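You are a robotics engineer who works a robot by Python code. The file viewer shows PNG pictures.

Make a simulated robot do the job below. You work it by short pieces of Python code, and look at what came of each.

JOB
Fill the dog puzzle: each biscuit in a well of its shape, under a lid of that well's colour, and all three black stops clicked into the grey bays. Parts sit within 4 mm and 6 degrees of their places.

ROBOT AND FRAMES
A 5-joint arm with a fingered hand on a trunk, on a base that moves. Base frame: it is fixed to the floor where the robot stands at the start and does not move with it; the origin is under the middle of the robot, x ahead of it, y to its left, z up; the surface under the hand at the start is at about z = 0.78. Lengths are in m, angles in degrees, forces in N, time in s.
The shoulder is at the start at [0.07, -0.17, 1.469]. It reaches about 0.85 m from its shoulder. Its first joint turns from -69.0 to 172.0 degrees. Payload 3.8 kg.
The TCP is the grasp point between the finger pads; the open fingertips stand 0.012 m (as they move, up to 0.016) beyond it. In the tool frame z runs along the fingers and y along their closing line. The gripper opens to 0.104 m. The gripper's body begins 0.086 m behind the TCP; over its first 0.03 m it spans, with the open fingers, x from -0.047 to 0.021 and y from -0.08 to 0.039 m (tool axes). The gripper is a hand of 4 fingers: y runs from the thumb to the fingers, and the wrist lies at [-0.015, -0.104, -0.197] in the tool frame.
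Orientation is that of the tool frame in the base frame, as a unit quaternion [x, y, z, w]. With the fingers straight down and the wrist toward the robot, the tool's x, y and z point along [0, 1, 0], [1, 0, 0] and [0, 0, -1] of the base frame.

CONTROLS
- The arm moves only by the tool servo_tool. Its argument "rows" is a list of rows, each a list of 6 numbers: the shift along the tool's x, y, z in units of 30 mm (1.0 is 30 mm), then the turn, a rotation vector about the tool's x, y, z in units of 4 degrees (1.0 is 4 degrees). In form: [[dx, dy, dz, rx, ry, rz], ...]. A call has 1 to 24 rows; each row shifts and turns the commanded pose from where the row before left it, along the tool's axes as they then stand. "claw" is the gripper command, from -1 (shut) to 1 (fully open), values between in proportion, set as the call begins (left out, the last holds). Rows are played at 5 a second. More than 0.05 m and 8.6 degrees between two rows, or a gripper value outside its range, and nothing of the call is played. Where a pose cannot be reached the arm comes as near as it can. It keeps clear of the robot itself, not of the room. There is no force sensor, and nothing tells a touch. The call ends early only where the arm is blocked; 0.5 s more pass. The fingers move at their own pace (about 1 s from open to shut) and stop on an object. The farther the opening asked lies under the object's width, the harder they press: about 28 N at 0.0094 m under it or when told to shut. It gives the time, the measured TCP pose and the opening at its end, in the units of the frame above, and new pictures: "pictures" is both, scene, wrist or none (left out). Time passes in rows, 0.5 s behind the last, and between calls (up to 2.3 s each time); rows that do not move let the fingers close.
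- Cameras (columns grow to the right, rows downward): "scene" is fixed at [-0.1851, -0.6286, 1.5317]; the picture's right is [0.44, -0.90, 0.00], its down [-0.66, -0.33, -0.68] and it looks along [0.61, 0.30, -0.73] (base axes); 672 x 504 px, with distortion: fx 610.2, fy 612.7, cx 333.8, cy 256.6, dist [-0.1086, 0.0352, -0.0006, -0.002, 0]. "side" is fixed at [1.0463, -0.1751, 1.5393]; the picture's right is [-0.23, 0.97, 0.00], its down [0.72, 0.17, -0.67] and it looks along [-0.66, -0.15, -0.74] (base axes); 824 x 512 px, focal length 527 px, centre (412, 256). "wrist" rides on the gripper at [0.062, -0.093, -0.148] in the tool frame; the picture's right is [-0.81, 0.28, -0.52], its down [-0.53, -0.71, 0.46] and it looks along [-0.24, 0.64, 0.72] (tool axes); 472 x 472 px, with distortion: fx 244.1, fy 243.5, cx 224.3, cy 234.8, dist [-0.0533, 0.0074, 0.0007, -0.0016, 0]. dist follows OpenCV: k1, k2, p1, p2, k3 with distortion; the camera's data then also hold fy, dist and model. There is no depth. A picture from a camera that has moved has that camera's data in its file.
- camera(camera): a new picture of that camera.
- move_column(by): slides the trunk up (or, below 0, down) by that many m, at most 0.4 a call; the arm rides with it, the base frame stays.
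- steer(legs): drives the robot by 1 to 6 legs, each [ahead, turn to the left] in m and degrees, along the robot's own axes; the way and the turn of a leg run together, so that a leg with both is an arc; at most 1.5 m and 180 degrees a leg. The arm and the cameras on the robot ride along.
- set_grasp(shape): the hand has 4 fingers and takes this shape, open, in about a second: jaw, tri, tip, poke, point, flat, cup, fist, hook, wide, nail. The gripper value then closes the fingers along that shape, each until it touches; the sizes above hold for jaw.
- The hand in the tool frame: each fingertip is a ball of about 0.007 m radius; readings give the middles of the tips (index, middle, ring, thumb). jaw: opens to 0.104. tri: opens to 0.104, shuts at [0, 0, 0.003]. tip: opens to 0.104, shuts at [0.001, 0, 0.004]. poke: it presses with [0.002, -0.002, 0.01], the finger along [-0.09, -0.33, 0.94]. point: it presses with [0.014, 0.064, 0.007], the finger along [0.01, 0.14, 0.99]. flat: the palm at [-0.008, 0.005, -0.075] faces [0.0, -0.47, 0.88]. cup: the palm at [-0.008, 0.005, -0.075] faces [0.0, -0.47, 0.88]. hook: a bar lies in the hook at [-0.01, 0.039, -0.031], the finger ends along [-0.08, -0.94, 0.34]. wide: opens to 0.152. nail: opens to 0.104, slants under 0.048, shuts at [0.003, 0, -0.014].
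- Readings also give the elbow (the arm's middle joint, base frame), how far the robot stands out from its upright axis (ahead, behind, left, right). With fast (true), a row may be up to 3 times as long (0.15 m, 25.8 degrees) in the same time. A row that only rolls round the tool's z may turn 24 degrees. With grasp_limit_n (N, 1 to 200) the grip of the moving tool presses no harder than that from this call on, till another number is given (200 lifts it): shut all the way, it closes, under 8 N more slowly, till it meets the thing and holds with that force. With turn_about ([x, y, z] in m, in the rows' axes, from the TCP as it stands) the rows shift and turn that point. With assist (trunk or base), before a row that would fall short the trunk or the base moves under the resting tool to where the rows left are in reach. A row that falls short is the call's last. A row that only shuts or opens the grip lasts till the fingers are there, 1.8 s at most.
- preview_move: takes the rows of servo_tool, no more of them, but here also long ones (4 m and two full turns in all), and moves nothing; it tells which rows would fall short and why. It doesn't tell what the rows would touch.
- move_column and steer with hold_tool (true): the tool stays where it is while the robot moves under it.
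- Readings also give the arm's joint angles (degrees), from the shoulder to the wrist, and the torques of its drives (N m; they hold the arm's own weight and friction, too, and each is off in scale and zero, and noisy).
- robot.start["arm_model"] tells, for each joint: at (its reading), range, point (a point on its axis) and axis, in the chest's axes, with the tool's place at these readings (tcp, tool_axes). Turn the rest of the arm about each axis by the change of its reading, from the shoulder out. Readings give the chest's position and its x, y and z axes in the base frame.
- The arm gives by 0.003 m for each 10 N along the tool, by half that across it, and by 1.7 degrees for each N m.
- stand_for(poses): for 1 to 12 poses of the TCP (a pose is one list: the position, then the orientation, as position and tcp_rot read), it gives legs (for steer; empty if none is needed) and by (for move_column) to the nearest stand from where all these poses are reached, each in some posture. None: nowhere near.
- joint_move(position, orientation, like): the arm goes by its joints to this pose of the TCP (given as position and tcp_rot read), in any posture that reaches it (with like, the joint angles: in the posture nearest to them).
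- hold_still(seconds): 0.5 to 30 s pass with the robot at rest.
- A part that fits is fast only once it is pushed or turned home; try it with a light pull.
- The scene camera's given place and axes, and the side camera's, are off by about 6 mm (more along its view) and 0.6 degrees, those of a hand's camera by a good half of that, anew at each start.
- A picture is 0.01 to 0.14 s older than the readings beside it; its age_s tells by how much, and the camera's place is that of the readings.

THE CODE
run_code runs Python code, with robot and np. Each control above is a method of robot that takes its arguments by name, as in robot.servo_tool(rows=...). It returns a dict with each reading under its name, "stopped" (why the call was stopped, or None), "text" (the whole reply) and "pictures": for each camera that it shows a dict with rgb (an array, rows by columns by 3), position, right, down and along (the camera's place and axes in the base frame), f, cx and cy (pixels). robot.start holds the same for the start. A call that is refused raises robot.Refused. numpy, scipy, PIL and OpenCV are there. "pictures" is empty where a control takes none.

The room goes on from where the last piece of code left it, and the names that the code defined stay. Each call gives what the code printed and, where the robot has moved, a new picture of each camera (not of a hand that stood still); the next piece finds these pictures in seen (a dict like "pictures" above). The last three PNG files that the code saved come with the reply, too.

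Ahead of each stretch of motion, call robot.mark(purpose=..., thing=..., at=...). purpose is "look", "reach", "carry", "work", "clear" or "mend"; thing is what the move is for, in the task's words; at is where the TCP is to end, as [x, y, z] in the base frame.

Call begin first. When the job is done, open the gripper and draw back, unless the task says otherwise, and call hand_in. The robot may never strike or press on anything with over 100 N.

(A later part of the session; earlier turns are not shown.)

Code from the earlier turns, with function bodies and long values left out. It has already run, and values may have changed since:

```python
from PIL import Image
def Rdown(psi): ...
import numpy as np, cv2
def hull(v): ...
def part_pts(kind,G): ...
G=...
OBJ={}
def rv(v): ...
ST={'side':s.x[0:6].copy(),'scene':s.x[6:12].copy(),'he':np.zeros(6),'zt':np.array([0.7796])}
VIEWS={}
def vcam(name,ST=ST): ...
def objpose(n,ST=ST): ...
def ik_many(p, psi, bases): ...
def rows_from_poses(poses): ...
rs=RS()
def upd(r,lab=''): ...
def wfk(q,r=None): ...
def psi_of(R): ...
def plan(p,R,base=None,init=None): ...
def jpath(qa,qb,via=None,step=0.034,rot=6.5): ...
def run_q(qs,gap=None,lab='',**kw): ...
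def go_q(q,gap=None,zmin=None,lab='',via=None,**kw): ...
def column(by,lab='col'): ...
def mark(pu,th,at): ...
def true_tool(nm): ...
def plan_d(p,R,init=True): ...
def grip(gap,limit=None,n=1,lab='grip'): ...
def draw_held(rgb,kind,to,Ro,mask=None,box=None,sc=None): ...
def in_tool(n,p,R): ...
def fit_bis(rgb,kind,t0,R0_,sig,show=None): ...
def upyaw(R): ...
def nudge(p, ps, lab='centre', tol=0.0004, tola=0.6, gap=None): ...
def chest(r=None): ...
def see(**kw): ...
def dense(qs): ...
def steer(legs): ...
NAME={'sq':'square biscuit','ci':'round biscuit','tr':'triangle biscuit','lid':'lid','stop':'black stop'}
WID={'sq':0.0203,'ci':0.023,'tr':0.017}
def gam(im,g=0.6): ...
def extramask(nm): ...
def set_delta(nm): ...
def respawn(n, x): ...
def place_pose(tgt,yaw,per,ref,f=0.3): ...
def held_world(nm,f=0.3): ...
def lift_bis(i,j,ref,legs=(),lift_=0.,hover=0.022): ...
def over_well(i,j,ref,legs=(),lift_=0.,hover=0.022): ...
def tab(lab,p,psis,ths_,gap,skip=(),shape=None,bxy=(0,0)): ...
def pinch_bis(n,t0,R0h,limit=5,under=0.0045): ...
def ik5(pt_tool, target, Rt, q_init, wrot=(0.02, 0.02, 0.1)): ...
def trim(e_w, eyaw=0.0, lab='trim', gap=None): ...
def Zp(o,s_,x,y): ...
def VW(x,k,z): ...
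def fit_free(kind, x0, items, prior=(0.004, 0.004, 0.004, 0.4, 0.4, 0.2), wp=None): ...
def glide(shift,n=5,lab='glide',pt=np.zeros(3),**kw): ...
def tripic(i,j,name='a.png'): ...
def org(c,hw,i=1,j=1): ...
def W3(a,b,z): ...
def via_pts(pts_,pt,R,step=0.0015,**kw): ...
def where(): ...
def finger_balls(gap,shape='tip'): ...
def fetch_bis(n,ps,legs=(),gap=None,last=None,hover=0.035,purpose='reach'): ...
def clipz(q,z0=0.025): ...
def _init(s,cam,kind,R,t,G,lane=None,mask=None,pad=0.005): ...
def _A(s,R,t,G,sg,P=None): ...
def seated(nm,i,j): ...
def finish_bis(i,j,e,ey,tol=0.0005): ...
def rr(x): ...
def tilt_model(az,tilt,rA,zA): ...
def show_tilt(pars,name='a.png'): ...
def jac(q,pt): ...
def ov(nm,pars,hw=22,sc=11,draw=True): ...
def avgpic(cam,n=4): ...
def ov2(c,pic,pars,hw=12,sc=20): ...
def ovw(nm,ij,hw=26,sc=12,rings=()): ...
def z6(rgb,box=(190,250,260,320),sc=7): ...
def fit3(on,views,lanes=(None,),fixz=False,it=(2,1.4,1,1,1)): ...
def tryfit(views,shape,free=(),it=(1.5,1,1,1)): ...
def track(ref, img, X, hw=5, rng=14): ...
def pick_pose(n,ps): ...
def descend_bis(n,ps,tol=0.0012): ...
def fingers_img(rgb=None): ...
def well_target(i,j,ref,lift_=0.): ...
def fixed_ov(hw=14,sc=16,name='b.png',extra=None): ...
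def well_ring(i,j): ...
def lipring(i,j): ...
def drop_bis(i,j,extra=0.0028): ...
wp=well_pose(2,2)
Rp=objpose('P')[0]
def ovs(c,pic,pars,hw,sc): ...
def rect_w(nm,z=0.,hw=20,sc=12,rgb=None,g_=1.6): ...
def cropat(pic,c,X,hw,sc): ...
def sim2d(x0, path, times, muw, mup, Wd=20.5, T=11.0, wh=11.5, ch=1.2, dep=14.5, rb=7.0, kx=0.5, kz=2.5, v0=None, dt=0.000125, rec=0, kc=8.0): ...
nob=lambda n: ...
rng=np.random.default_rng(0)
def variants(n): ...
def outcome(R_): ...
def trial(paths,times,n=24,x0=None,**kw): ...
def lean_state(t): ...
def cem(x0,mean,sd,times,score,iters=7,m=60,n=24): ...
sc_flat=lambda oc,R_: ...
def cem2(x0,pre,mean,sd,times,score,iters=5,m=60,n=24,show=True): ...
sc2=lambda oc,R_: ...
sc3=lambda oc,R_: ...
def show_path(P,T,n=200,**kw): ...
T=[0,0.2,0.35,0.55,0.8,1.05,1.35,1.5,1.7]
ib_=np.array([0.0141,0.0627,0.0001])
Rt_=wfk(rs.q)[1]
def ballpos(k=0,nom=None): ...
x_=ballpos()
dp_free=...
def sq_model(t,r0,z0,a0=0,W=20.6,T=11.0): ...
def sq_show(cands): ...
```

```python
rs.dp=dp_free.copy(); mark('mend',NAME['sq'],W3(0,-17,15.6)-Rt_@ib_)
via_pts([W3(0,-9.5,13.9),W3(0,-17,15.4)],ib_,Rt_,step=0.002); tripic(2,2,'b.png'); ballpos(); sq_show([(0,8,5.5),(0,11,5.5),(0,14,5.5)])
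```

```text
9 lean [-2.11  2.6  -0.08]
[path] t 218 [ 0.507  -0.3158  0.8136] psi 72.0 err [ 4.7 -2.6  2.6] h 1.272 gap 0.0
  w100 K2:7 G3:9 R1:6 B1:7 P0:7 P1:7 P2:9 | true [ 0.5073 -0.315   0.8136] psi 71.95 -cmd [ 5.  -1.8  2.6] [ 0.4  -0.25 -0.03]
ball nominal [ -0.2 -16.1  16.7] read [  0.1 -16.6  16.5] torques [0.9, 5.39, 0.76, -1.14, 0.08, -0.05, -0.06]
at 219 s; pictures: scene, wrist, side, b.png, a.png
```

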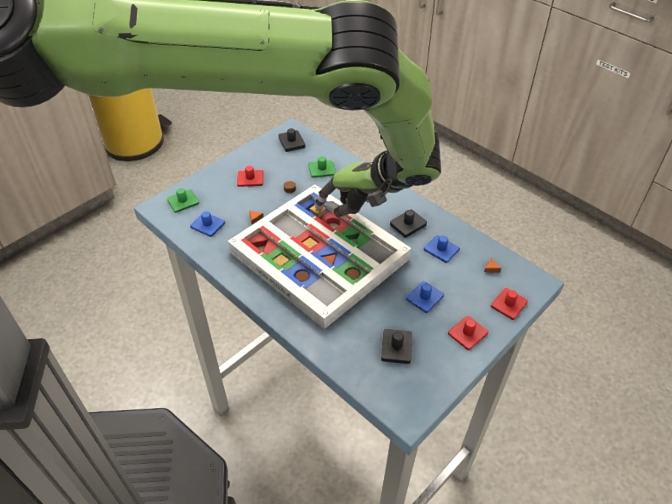

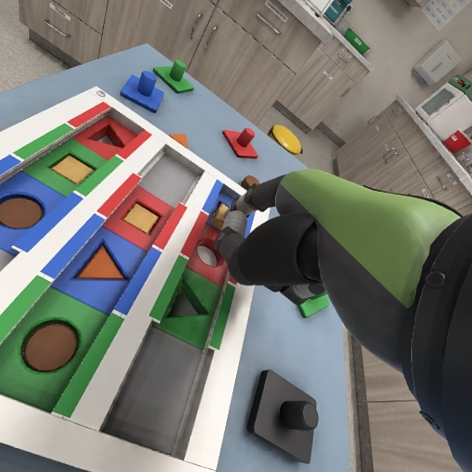

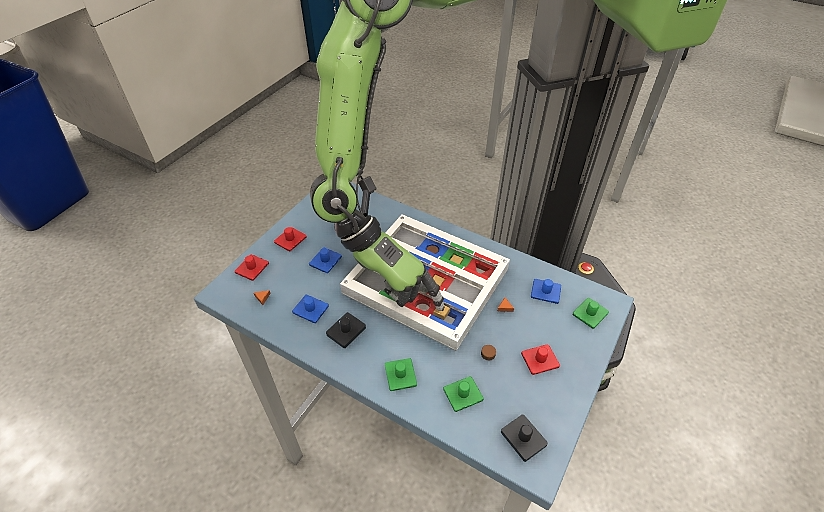

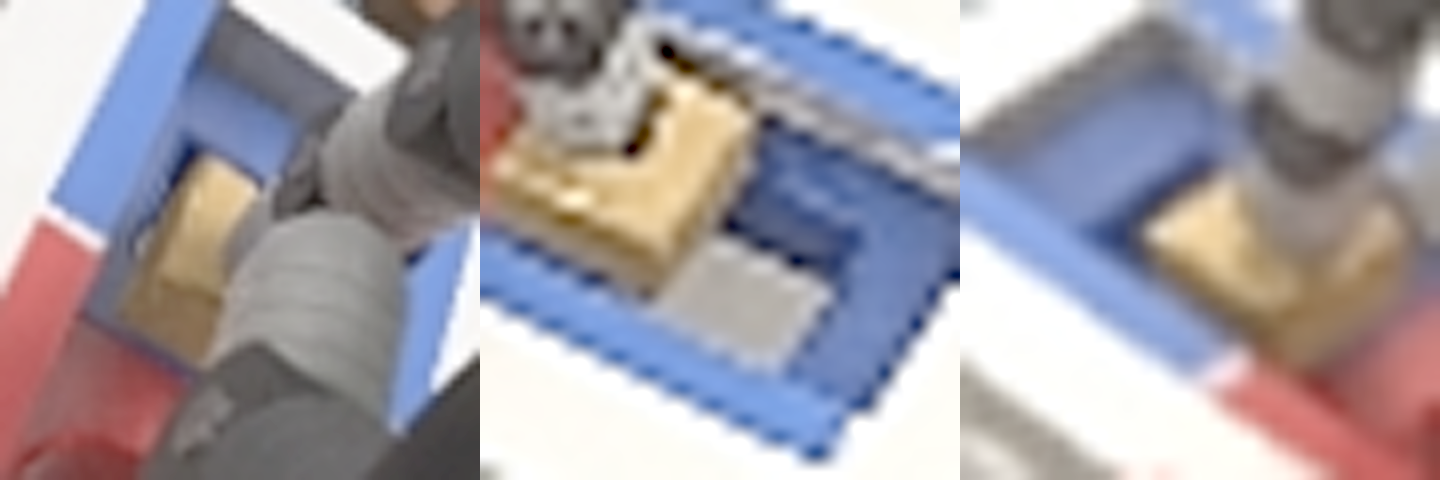

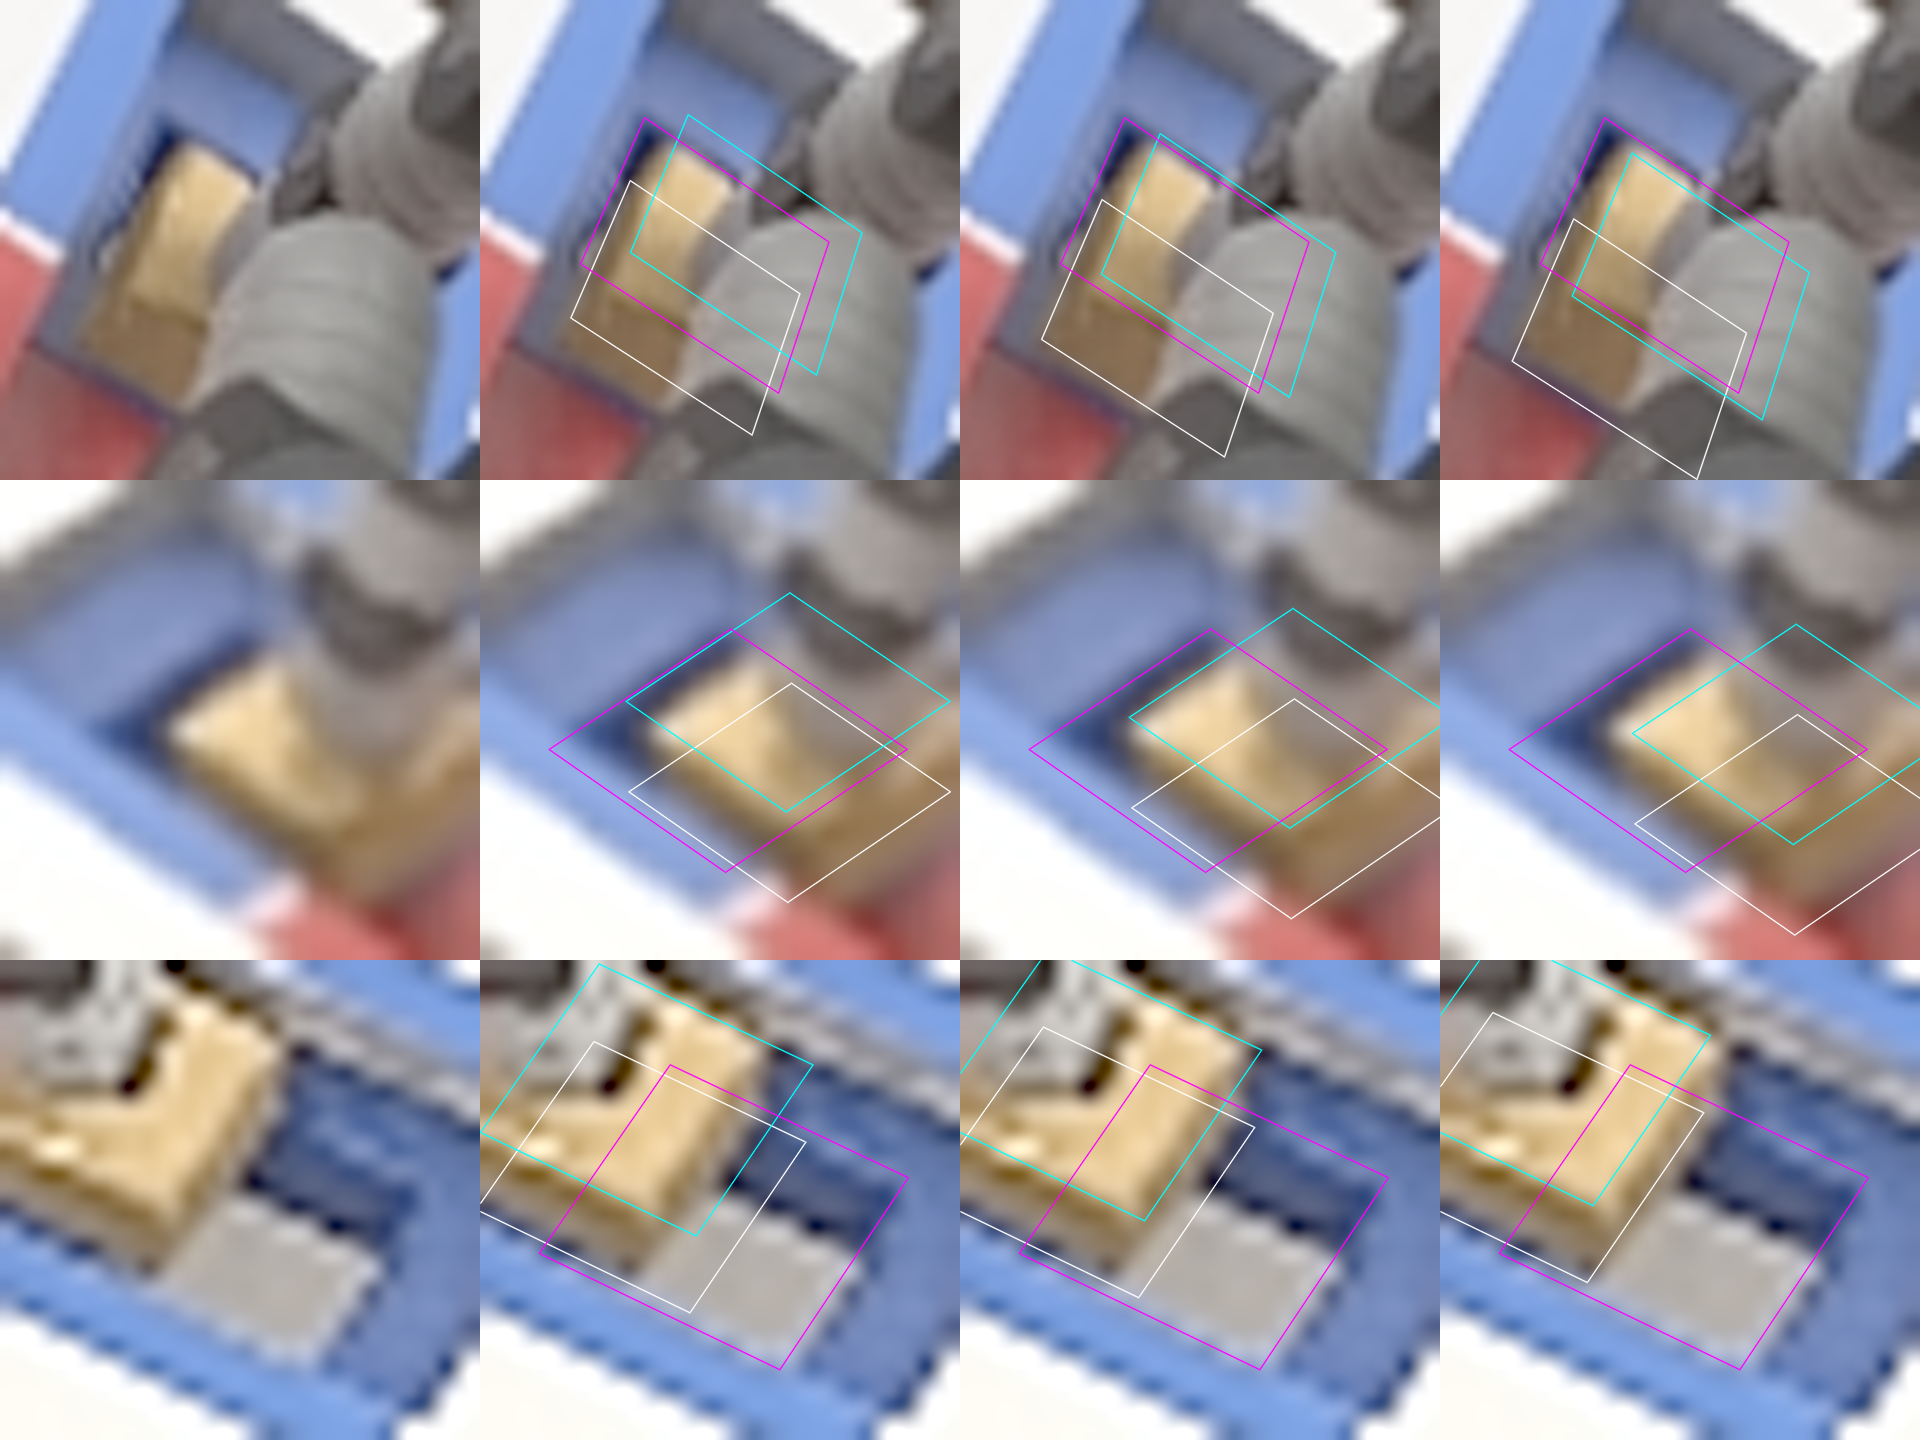

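```python
rs.dp=dp_free.copy(); mark('mend',NAME['sq'],W3(0,-25,15.6)-Rt_@ib_)
via_pts([W3(0,-25,15.6)],ib_,Rt_,step=0.002); see(); ballpos(); sq_show([(0,18,5.5),(0,21,5.5)])
```

```text
5 lean [-2.22  2.73 -0.08]
[path] t 220 [ 0.5058 -0.3231  0.812 ] psi 72.1 err [ 5.7 -2.3  0.9] h 1.272 gap 0.096
  w101 K2:8 G3:10 R1:7 B1:8 P0:7 P1:8 P2:10 | true [ 0.5048 -0.3228  0.8133] psi 71.92 -cmd [ 4.7 -2.   2.2] [ 0.47 -0.29 -0.06]
ball nominal [ -0.2 -24.3  16.6] read [  0.1 -24.8  16.4] torques [1.42, 6.51, 0.44, -0.86, 0.07, 0.26, -0.01]
at 220 s; pictures: scene, wrist, side, a.png
```

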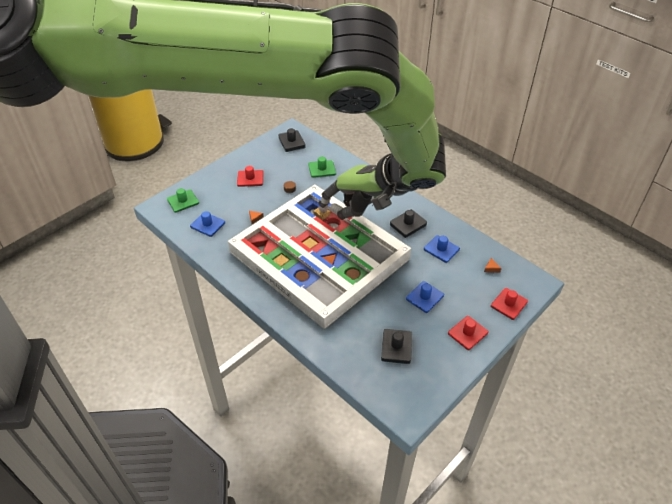

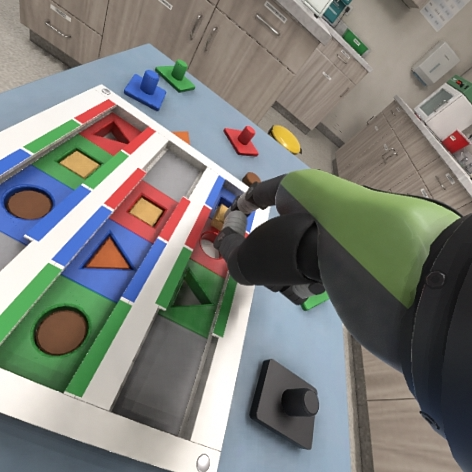

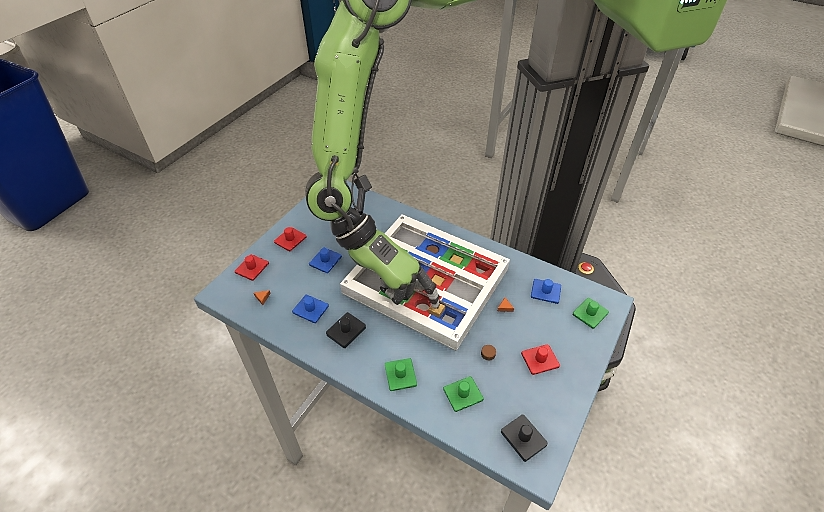

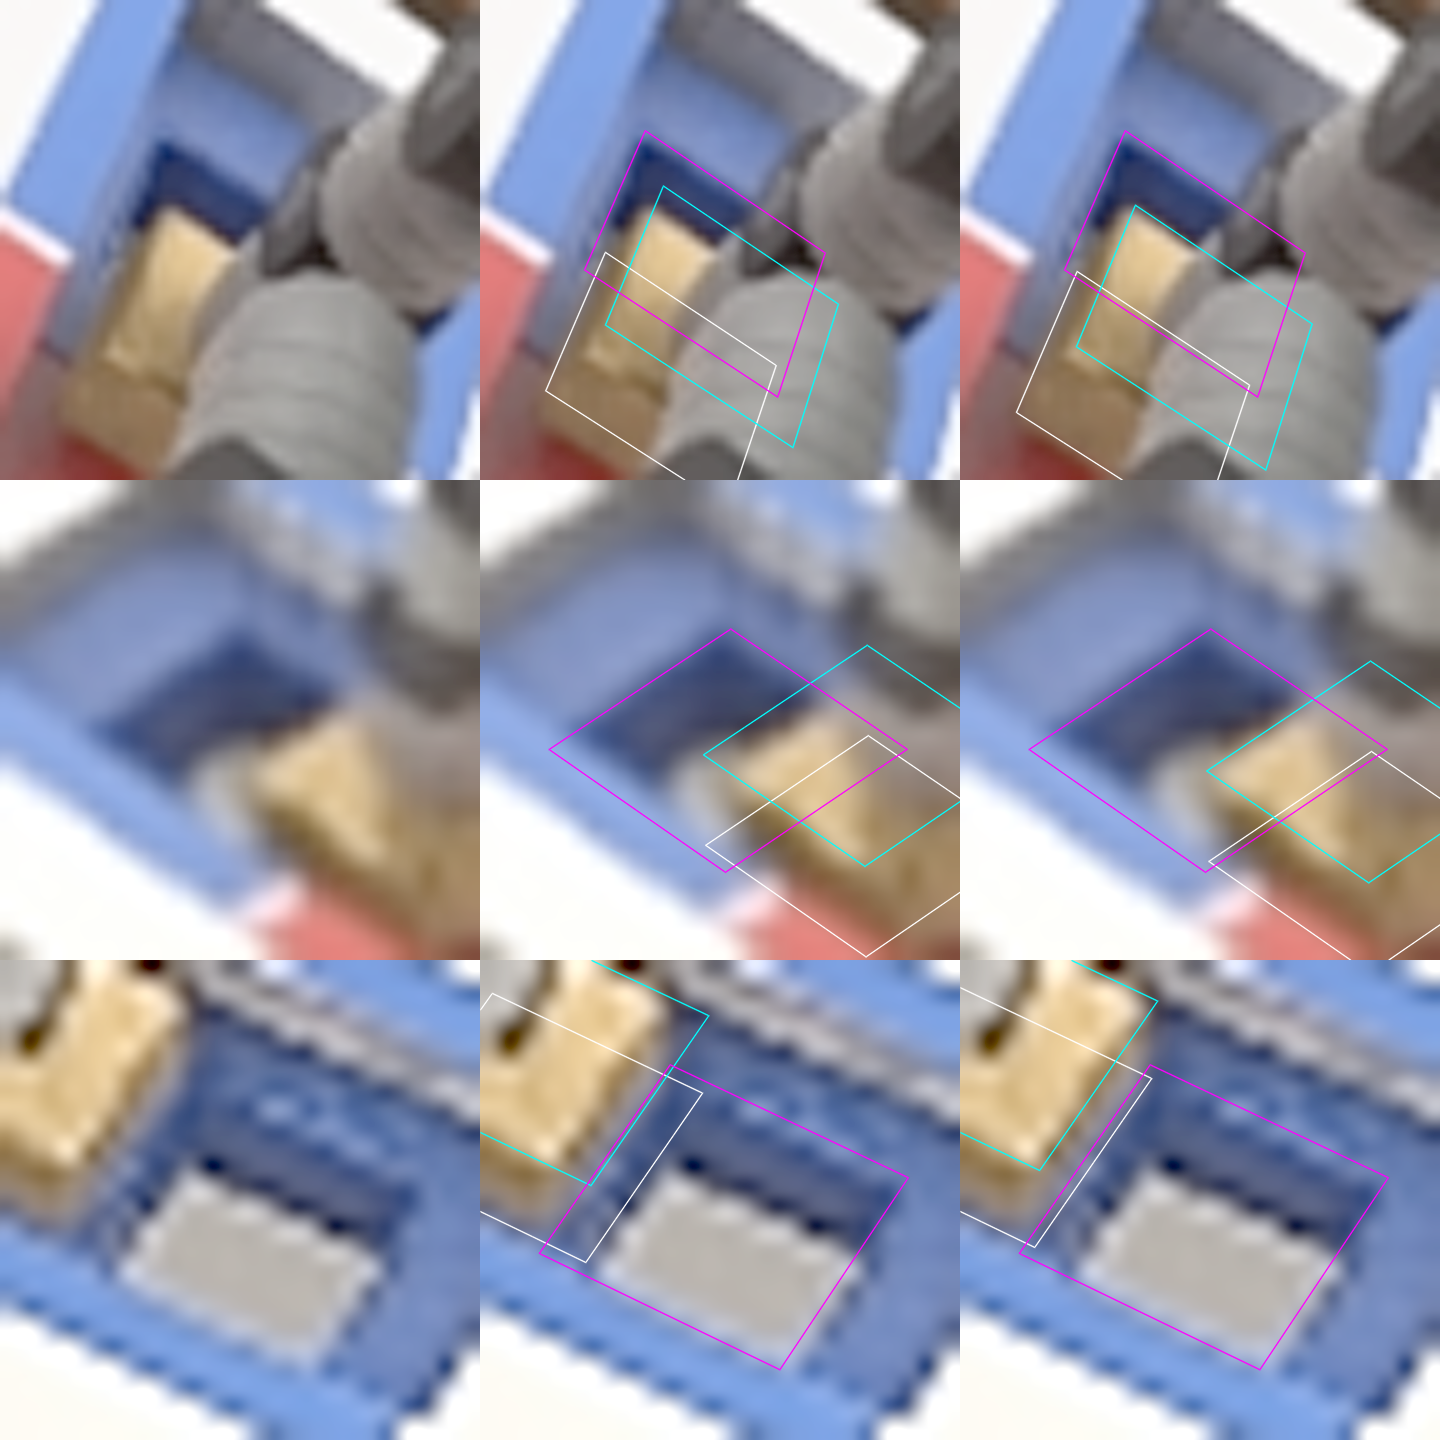

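```python
rs.dp=dp_free.copy(); rs.filled=[c for c in rs.filled if c!=(2,2)]; FLOOR=G['top']-G['dF']
respawn('S1',np.r_[W3(0,-21.5,0)[:2],ST['P'][2]]); OBJ['S1']['dz']=FLOOR; rs.onpuz=['S1']
def objmask(nm,names,grow=7):
    c=vcam(nm); m=np.zeros(VIEWS[nm]['cam'].rgb.shape[:2],np.uint8)
    for n in names:
        if OBJ[n].get('gone'): continue
        Ro,to=objpose(n); X=part_pts(OBJ[n]['kind'],G)@Ro.T+to; q_=(X-c.p)@c.R
        if (q_[:,2]<0.03).any() or (np.hypot(q_[:,0],q_[:,1])/q_[:,2]).max()>1.9: continue
        cv2.fillConvexPoly(m,np.round(hull(c.proj(X))).astype(np.int32),1)
    return cv2.dilate(m,np.ones((grow,grow)))>0
def extramask(nm): return objmask(nm,rs.onpuz)
Rk=Rdown(72.1)@rv(np.radians([-1.7,0,0])); pk=W3(0,-21.7,13.7)
q,h=plan_d(pk,Rk); h0=chest()[0][2]; up=max(0.021,h-h0+0.02); print(h-h0,up)
mark('mend',NAME['sq'],pk); column(up); upd(robot.set_grasp(shape='tip'))
qs=jpath(rs.q,q); print('lowest TCP',min(wfk(x)[0][2] for x in dense(qs))-wp[2]); run_q(qs+[qs[-1]]*max(0,7-len(qs)),0.031,'align')
see(); pT,RT=true_tool(rs.view); print(np.round(Rp.T@(pT-wp)*1000,1)); fingers_img(VIEWS[rs.view]['cam'].rgb)
wp_=wp.copy(); wp=W3(0,-21.5,0); Image.fromarray(np.hstack([rect_w(rs.view,11,sc=16,g_=1.2),rect_w('scene0',11,sc=16,rgb=avgpic('scene'),g_=1.2)])).save('c.png'); wp=wp_
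```

```text
0.000637950096159301 0.021
[col] t 221 [ 0.5059 -0.3232  0.8318] psi 72.1 err [ 5.9 -2.4 -0.3] h 1.293 gap 0.096
lowest TCP 0.03133420786401564
[align] t 223 [ 0.511  -0.2565  0.8319] psi 72.4 err [ 4.2 -2.8  0.2] h 1.293 gap 0.0283
  w102 G2:6 G3:8 R1:6 B1:6 P0:7 P1:7 P2:9 | true [ 0.5115 -0.2567  0.8329] psi 72.16 -cmd [ 4.7 -3.   1.3] [0.32 0.1  0.01]
[ -0.2 -22.   33.6]
fingers by picture: gap 28.1 mid -0.28 0.85 0.93
at 223 s; pictures: scene, wrist, side, c.png
```

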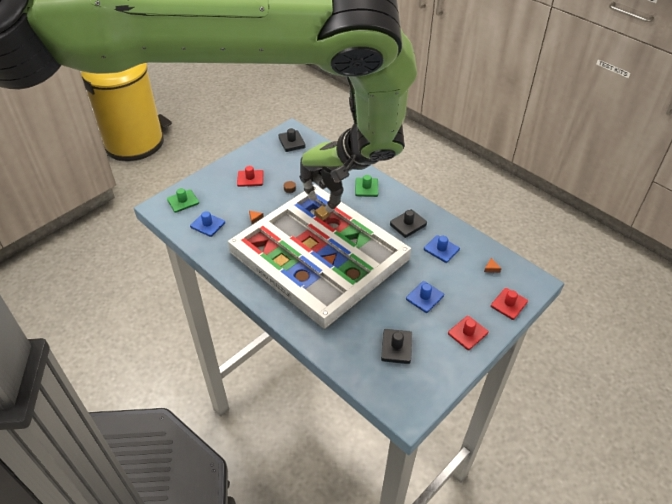

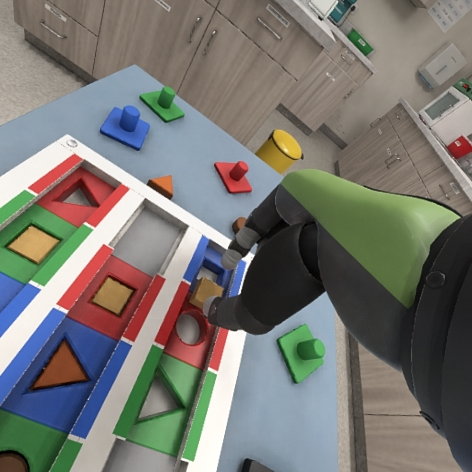

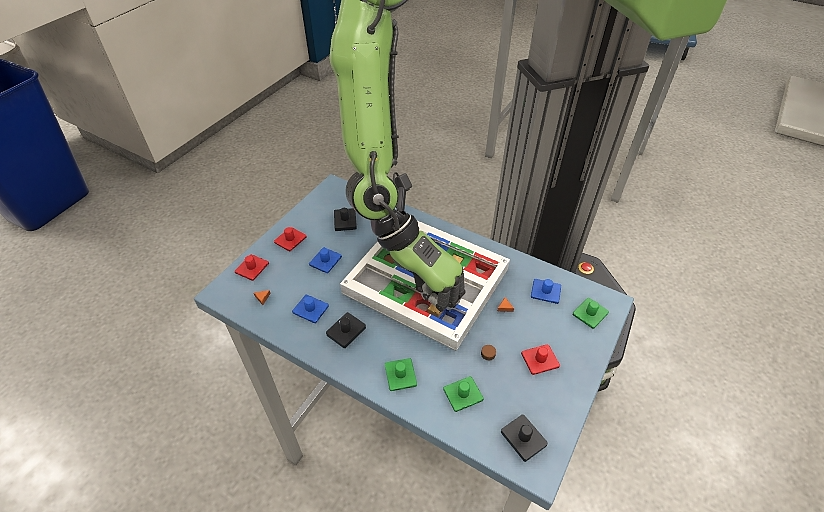

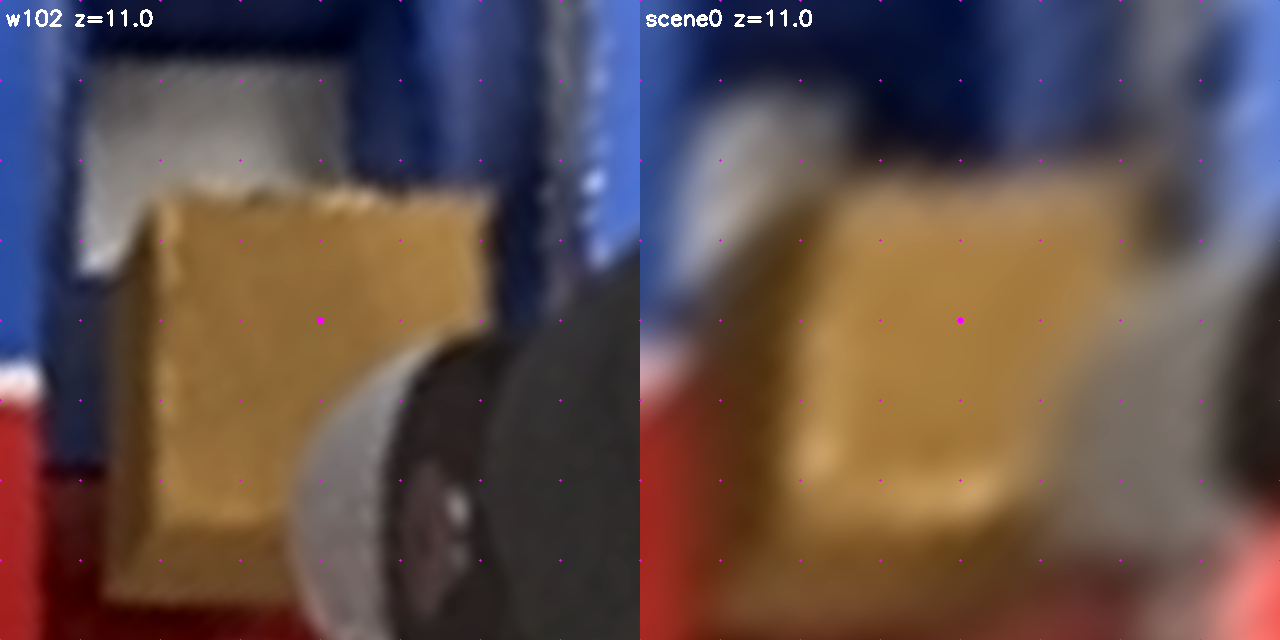

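```python
import inspect
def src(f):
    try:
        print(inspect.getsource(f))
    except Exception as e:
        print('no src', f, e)
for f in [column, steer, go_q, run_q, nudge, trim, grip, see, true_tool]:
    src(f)
print(rs.__dict__.keys() if hasattr(rs,'__dict__') else dir(rs))
```

```text
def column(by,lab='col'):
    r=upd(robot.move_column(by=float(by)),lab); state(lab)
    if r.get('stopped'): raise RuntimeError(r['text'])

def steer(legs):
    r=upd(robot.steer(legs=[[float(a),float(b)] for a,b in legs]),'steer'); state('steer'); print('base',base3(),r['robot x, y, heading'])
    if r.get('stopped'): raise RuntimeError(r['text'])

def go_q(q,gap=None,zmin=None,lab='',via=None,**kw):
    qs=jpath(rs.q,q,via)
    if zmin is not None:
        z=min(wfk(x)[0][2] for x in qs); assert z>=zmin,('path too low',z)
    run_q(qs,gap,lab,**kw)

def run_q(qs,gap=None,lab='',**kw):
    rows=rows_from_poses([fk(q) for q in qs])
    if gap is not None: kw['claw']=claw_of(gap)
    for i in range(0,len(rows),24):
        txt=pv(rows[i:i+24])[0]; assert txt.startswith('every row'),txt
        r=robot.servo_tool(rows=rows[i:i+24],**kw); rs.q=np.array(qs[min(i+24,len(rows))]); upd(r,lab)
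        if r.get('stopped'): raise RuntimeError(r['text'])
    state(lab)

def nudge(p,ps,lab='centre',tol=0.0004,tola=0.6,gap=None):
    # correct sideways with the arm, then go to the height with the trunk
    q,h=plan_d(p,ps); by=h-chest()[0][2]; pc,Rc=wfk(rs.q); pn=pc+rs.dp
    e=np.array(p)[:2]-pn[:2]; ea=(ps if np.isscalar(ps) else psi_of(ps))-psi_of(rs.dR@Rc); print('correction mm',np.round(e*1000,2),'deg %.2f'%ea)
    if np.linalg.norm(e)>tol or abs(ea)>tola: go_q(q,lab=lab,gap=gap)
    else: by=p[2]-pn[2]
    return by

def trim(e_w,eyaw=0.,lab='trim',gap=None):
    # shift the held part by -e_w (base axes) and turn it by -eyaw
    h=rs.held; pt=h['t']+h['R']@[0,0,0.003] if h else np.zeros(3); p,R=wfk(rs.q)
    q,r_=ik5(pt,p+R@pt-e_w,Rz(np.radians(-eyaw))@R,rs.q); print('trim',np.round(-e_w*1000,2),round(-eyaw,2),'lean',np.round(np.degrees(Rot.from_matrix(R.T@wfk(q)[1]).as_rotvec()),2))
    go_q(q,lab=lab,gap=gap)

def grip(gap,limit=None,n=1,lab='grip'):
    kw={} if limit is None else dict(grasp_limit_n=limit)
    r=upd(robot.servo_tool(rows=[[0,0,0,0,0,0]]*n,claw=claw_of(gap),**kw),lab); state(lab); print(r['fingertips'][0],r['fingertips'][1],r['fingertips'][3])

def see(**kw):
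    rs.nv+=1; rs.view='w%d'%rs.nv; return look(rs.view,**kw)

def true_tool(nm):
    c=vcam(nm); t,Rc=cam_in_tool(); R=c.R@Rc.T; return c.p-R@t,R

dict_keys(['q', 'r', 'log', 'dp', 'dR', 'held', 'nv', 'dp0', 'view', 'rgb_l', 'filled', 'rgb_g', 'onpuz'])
at 223 s; pictures: none, as the robot has not moved
```

```python
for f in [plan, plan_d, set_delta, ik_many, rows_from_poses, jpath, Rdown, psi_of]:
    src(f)
print(G); print(WID); print(rs.r['text'])
print(ST['S1'],OBJ['S1'])
Ro,to=objpose('S1'); print(Rp.T@(to-wp)*1000)
pT,RT=true_tool(rs.view); print(Rp.T@(pT-wp)*1000, np.round(Rp.T@RT,4))
```

```text
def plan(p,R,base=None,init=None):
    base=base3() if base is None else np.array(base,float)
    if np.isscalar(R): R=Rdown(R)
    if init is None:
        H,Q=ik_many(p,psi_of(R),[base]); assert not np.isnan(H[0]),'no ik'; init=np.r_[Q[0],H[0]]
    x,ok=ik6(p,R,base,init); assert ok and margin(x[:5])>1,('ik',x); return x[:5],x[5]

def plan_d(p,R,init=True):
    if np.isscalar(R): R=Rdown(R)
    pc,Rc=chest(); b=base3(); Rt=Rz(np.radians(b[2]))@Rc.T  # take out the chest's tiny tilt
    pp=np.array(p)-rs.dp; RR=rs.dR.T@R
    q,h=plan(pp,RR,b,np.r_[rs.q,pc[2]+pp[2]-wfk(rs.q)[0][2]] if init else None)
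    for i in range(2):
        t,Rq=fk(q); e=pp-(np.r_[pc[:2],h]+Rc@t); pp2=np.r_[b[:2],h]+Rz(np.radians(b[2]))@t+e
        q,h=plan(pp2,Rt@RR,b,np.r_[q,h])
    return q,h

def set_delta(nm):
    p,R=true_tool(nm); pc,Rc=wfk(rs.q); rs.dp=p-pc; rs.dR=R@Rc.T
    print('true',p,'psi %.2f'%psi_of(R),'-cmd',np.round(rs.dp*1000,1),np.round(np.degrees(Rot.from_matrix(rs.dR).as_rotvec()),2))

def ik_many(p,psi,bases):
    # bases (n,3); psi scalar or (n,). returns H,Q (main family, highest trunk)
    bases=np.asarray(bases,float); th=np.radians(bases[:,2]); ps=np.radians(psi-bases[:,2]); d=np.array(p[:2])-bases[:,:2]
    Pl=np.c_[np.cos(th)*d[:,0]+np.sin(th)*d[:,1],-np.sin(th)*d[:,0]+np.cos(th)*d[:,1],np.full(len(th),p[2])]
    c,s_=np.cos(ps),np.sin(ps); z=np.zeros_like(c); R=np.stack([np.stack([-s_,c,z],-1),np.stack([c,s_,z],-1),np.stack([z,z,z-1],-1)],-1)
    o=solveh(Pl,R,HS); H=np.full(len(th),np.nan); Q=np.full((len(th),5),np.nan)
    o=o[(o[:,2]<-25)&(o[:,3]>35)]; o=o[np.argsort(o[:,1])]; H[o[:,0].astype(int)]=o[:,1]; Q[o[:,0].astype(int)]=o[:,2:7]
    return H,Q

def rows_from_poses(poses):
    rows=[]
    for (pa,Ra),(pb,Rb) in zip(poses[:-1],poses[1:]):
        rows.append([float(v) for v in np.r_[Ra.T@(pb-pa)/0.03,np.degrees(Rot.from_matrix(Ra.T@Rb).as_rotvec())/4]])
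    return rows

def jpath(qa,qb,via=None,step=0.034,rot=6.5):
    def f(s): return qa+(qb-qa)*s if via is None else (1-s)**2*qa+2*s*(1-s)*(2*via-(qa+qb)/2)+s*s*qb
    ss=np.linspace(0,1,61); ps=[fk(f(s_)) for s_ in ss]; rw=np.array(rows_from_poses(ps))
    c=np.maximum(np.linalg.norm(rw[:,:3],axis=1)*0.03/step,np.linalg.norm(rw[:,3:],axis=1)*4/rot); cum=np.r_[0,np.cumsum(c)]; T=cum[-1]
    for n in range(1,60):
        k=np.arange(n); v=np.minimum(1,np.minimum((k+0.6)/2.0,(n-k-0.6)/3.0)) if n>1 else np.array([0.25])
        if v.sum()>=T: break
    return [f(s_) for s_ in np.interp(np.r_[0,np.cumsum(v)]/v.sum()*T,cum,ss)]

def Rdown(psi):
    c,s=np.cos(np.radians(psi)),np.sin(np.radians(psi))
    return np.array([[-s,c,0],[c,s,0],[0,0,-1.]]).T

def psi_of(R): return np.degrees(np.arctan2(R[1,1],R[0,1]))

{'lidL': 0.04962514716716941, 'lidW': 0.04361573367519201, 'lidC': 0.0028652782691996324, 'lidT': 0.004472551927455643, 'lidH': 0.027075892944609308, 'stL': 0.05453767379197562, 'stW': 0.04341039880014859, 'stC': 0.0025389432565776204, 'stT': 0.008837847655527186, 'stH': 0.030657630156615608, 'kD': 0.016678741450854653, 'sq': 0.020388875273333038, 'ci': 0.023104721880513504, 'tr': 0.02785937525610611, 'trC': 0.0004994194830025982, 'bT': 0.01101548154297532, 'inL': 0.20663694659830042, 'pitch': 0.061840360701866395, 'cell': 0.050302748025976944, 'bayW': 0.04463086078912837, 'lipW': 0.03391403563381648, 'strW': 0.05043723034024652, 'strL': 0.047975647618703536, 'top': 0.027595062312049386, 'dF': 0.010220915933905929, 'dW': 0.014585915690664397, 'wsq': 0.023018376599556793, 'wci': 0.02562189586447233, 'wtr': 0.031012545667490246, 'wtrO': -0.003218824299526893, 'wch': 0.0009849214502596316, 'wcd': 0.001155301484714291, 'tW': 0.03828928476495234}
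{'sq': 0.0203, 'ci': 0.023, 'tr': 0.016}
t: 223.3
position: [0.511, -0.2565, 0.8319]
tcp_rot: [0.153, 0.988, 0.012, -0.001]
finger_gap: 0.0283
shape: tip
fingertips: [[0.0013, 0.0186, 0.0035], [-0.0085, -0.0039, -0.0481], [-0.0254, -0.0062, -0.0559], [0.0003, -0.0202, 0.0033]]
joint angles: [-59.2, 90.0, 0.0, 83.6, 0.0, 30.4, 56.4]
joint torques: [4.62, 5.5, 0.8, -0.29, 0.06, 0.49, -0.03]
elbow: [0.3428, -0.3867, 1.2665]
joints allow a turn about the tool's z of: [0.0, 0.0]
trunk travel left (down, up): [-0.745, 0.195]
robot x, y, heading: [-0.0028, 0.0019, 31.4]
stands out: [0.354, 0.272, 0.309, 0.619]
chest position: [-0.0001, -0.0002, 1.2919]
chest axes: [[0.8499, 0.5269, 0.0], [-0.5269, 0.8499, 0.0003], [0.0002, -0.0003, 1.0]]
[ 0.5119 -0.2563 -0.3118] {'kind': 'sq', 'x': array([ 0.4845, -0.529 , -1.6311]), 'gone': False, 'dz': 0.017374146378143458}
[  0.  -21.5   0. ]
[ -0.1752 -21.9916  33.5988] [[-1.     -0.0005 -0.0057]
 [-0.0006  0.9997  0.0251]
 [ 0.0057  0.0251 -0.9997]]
at 223 s; pictures: none, as the robot has not moved
```

```python
rgb=see()
ST['S1'][:2]=W3(0.2,-23.8,0)[:2]
Ro,to=objpose('S1')
pT,RT=true_tool(rs.view); t0,R0h=in_tool('S1',pT,RT)
t1,R1=fit_bis(rgb,'sq',t0,R0h,(.002,.002,.0001,.3,.3,10))
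print(Rp.T@(pT+RT@t1-wp)*1000, upyaw(RT@R1))
im=draw_held(rgb,'sq',t1,R1,box=(160,210,280,330),sc=7)
Image.fromarray(gam(im)).save('a.png')
Image.fromarray(rect_w(rs.view,z=11.0,hw=40,sc=10)).save('b.png')
```

```text
w103 G2:6 G3:8 R1:6 B1:6 P0:7 P1:6 P2:9 | true [ 0.5115 -0.2567  0.8329] psi 72.17 -cmd [ 4.7 -3.   1.3] [0.32 0.1  0.01]
held sq t mm [-0.15 -2.95 33.52] change [ 0.47 -0.29 -0.  ] [ 0.   -0.03 -0.77] sd [0.27 0.3  0.1 ] [0.3  0.29 0.74] rms 7.7
[ -0.2159 -24.0857  -0.0026] -17.094132019184272
at 223 s; pictures: a.png, b.png
```

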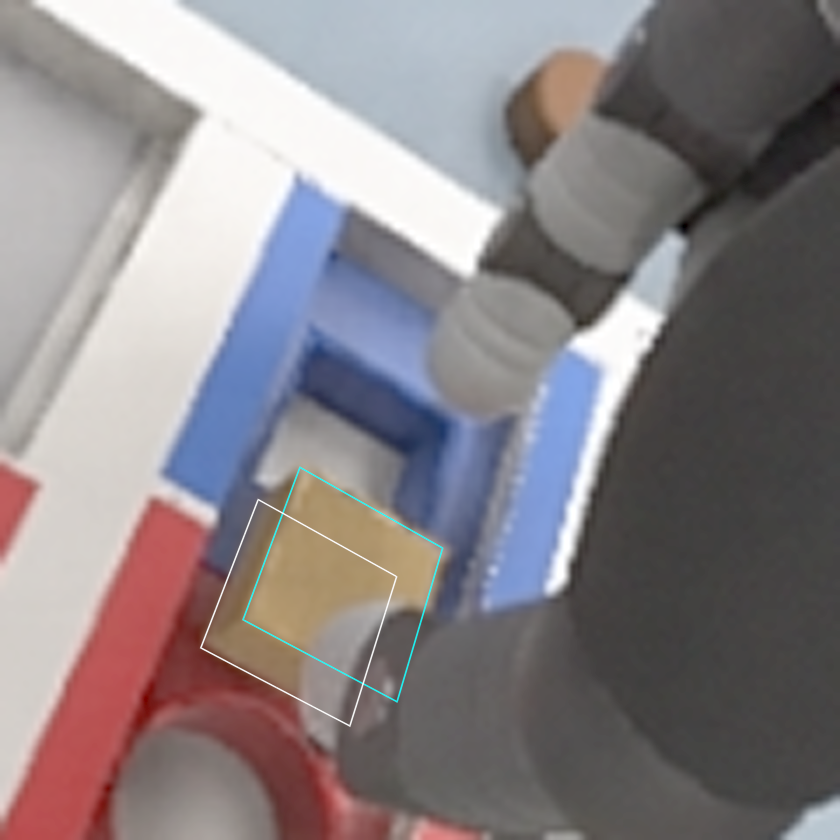

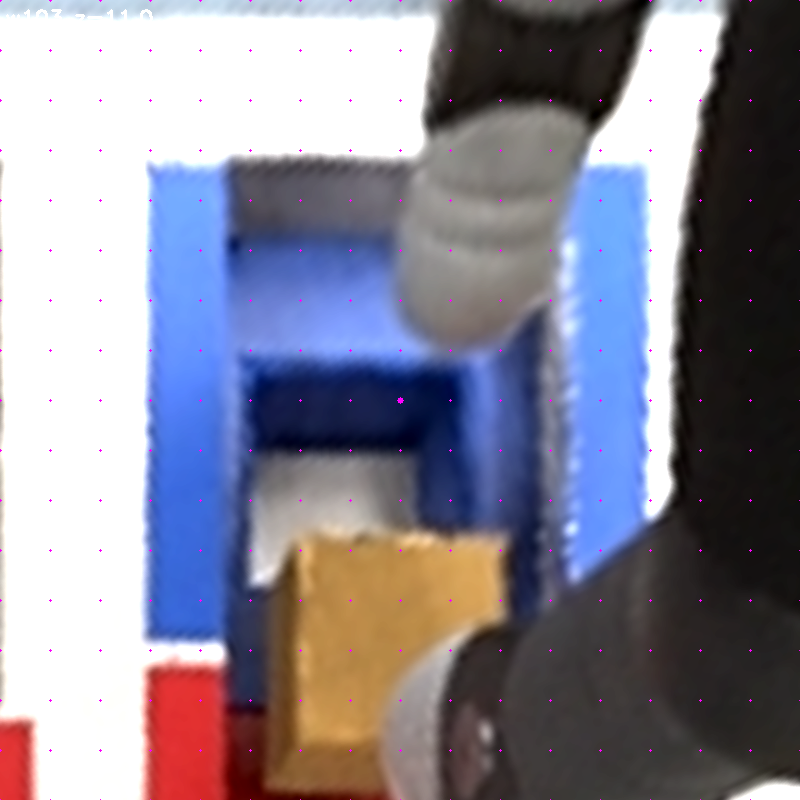

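```python
ST['S1'][:2]=W3(0.0,-24.0,0)[:2]; ST['S1'][2]=np.radians(-17.2)
pT,RT=true_tool(rs.view); z=(pT[2]-wp[2])*1000
mark('mend',NAME['sq'],W3(-0.2,-22,14.0)); column((14.0-z)/1000)
rgb=see(); pT,RT=true_tool(rs.view); print(Rp.T@(pT-wp)*1000, rs.r['fingertips'])
t0,R0h=in_tool('S1',pT,RT); t1,R1=fit_bis(rgb,'sq',t0,R0h,(.002,.002,.0001,.3,.3,10))
Image.fromarray(gam(draw_held(rgb,'sq',t1,R1))).save('a.png')
for k in (0,3): print(Rp.T@(pT+RT@rs.r['fingertips'][k]-wp)*1000)
```

```text
[col] t 224 [ 0.5119 -0.2577  0.8134] psi 72.3 err [ 5.  -4.   1.7] h 1.273 gap 0.0274
  w104 G2:7 G3:8 R1:6 B1:6 P0:7 P1:7 P2:9 | true [ 0.5118 -0.2573  0.8136] psi 72.17 -cmd [ 4.9 -3.6  2. ] [-0.09 -0.15  0.01]
[  0.2711 -22.4893  14.27  ] [[0.0, 0.0228, 0.004], [-0.0096, -0.0041, -0.0466], [-0.025, -0.0072, -0.0552], [-0.0006, -0.0229, 0.0025]]
held sq t mm [ 0.32 -1.8  14.23] change [ 0.07 -0.   -0.  ] [ 0.05 -0.1  -0.2 ] sd [0.23 0.25 0.1 ] [0.29 0.29 0.66] rms 6.6
[ 0.2565  0.3848 10.718 ]
[  0.8892 -45.3354  11.3216]
at 224 s; pictures: scene, wrist, side, a.png
```

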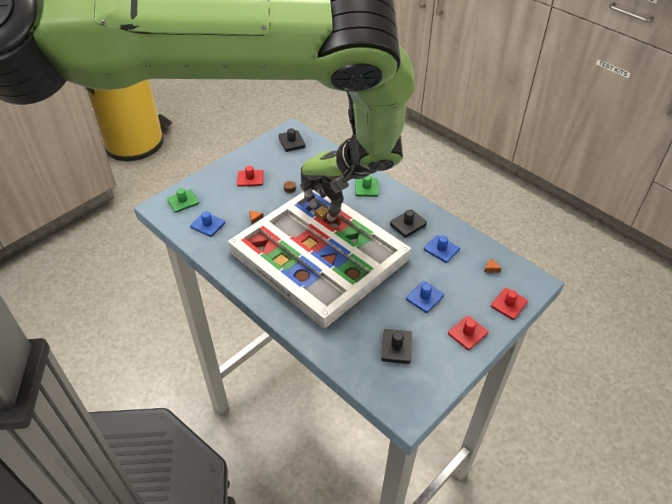

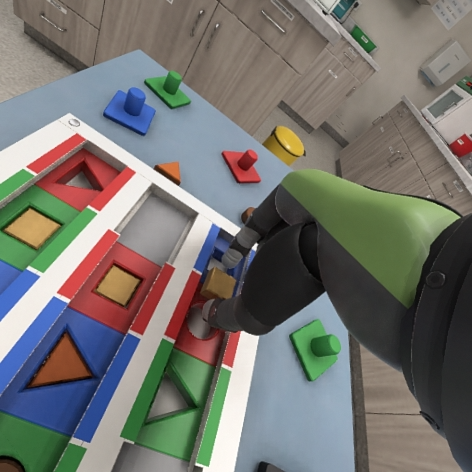

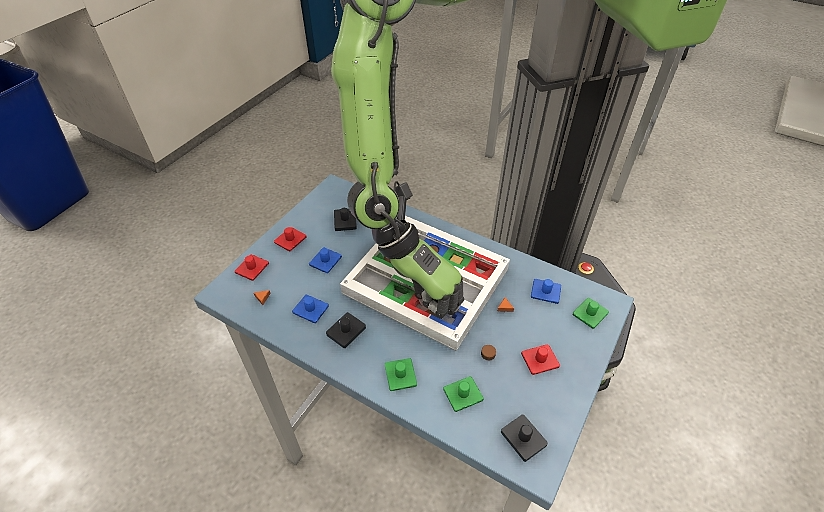

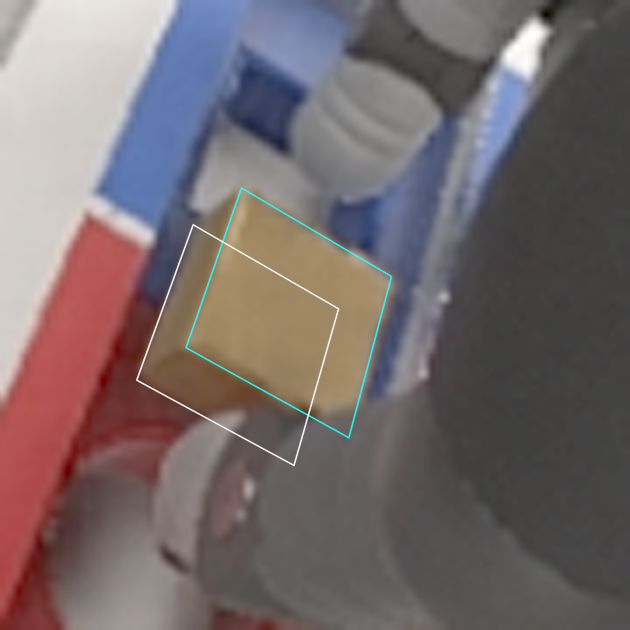

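```python
column(-0.0006)
rgb=see(); pT,RT=true_tool(rs.view); print(Rp.T@(pT-wp)*1000, np.round(Rp.T@RT,4)[2])
t0,R0h=in_tool('S1',pT,RT)
pinch_bis('S1',t0,R0h,limit=1.5)
rs.onpuz=[]
print(rs.r['fingertips'])
```

```text
[col] t 225 [ 0.5118 -0.2569  0.8109] psi 72.3 err [ 5.  -3.2 -0.8] h 1.273 gap 0.0274
  w105 G2:6 G3:8 R1:6 B1:6 P0:6 P1:6 P2:9 | true [ 0.5114 -0.2569  0.8122] psi 72.19 -cmd [ 4.6 -3.2  0.5] [-0.03 -0.08  0.03]
[ -0.256  -22.213   12.8478] [ 0.0008  0.0203 -0.9998]
[grip] t 226 [ 0.5118 -0.2568  0.811 ] psi 72.3 err [ 5.  -3.1 -0.7] h 1.273 gap 0.0174
[0.0006, 0.0149, 0.0041] [-0.0088, -0.0044, -0.0483] [-0.0003, -0.0172, 0.0026]
held sq t mm [-0.02 -0.73 12.8 ] change [ 0.25  1.34 -0.  ] [ 0.14 -0.1   0.21] sd [0.23 0.27 0.1 ] [0.48 0.46 0.77] rms 6.9
[[0.0006, 0.0149, 0.0041], [-0.0088, -0.0044, -0.0483], [-0.0249, -0.007, -0.0576], [-0.0003, -0.0172, 0.0026]]
at 226 s; pictures: scene, wrist, side, a.png
```

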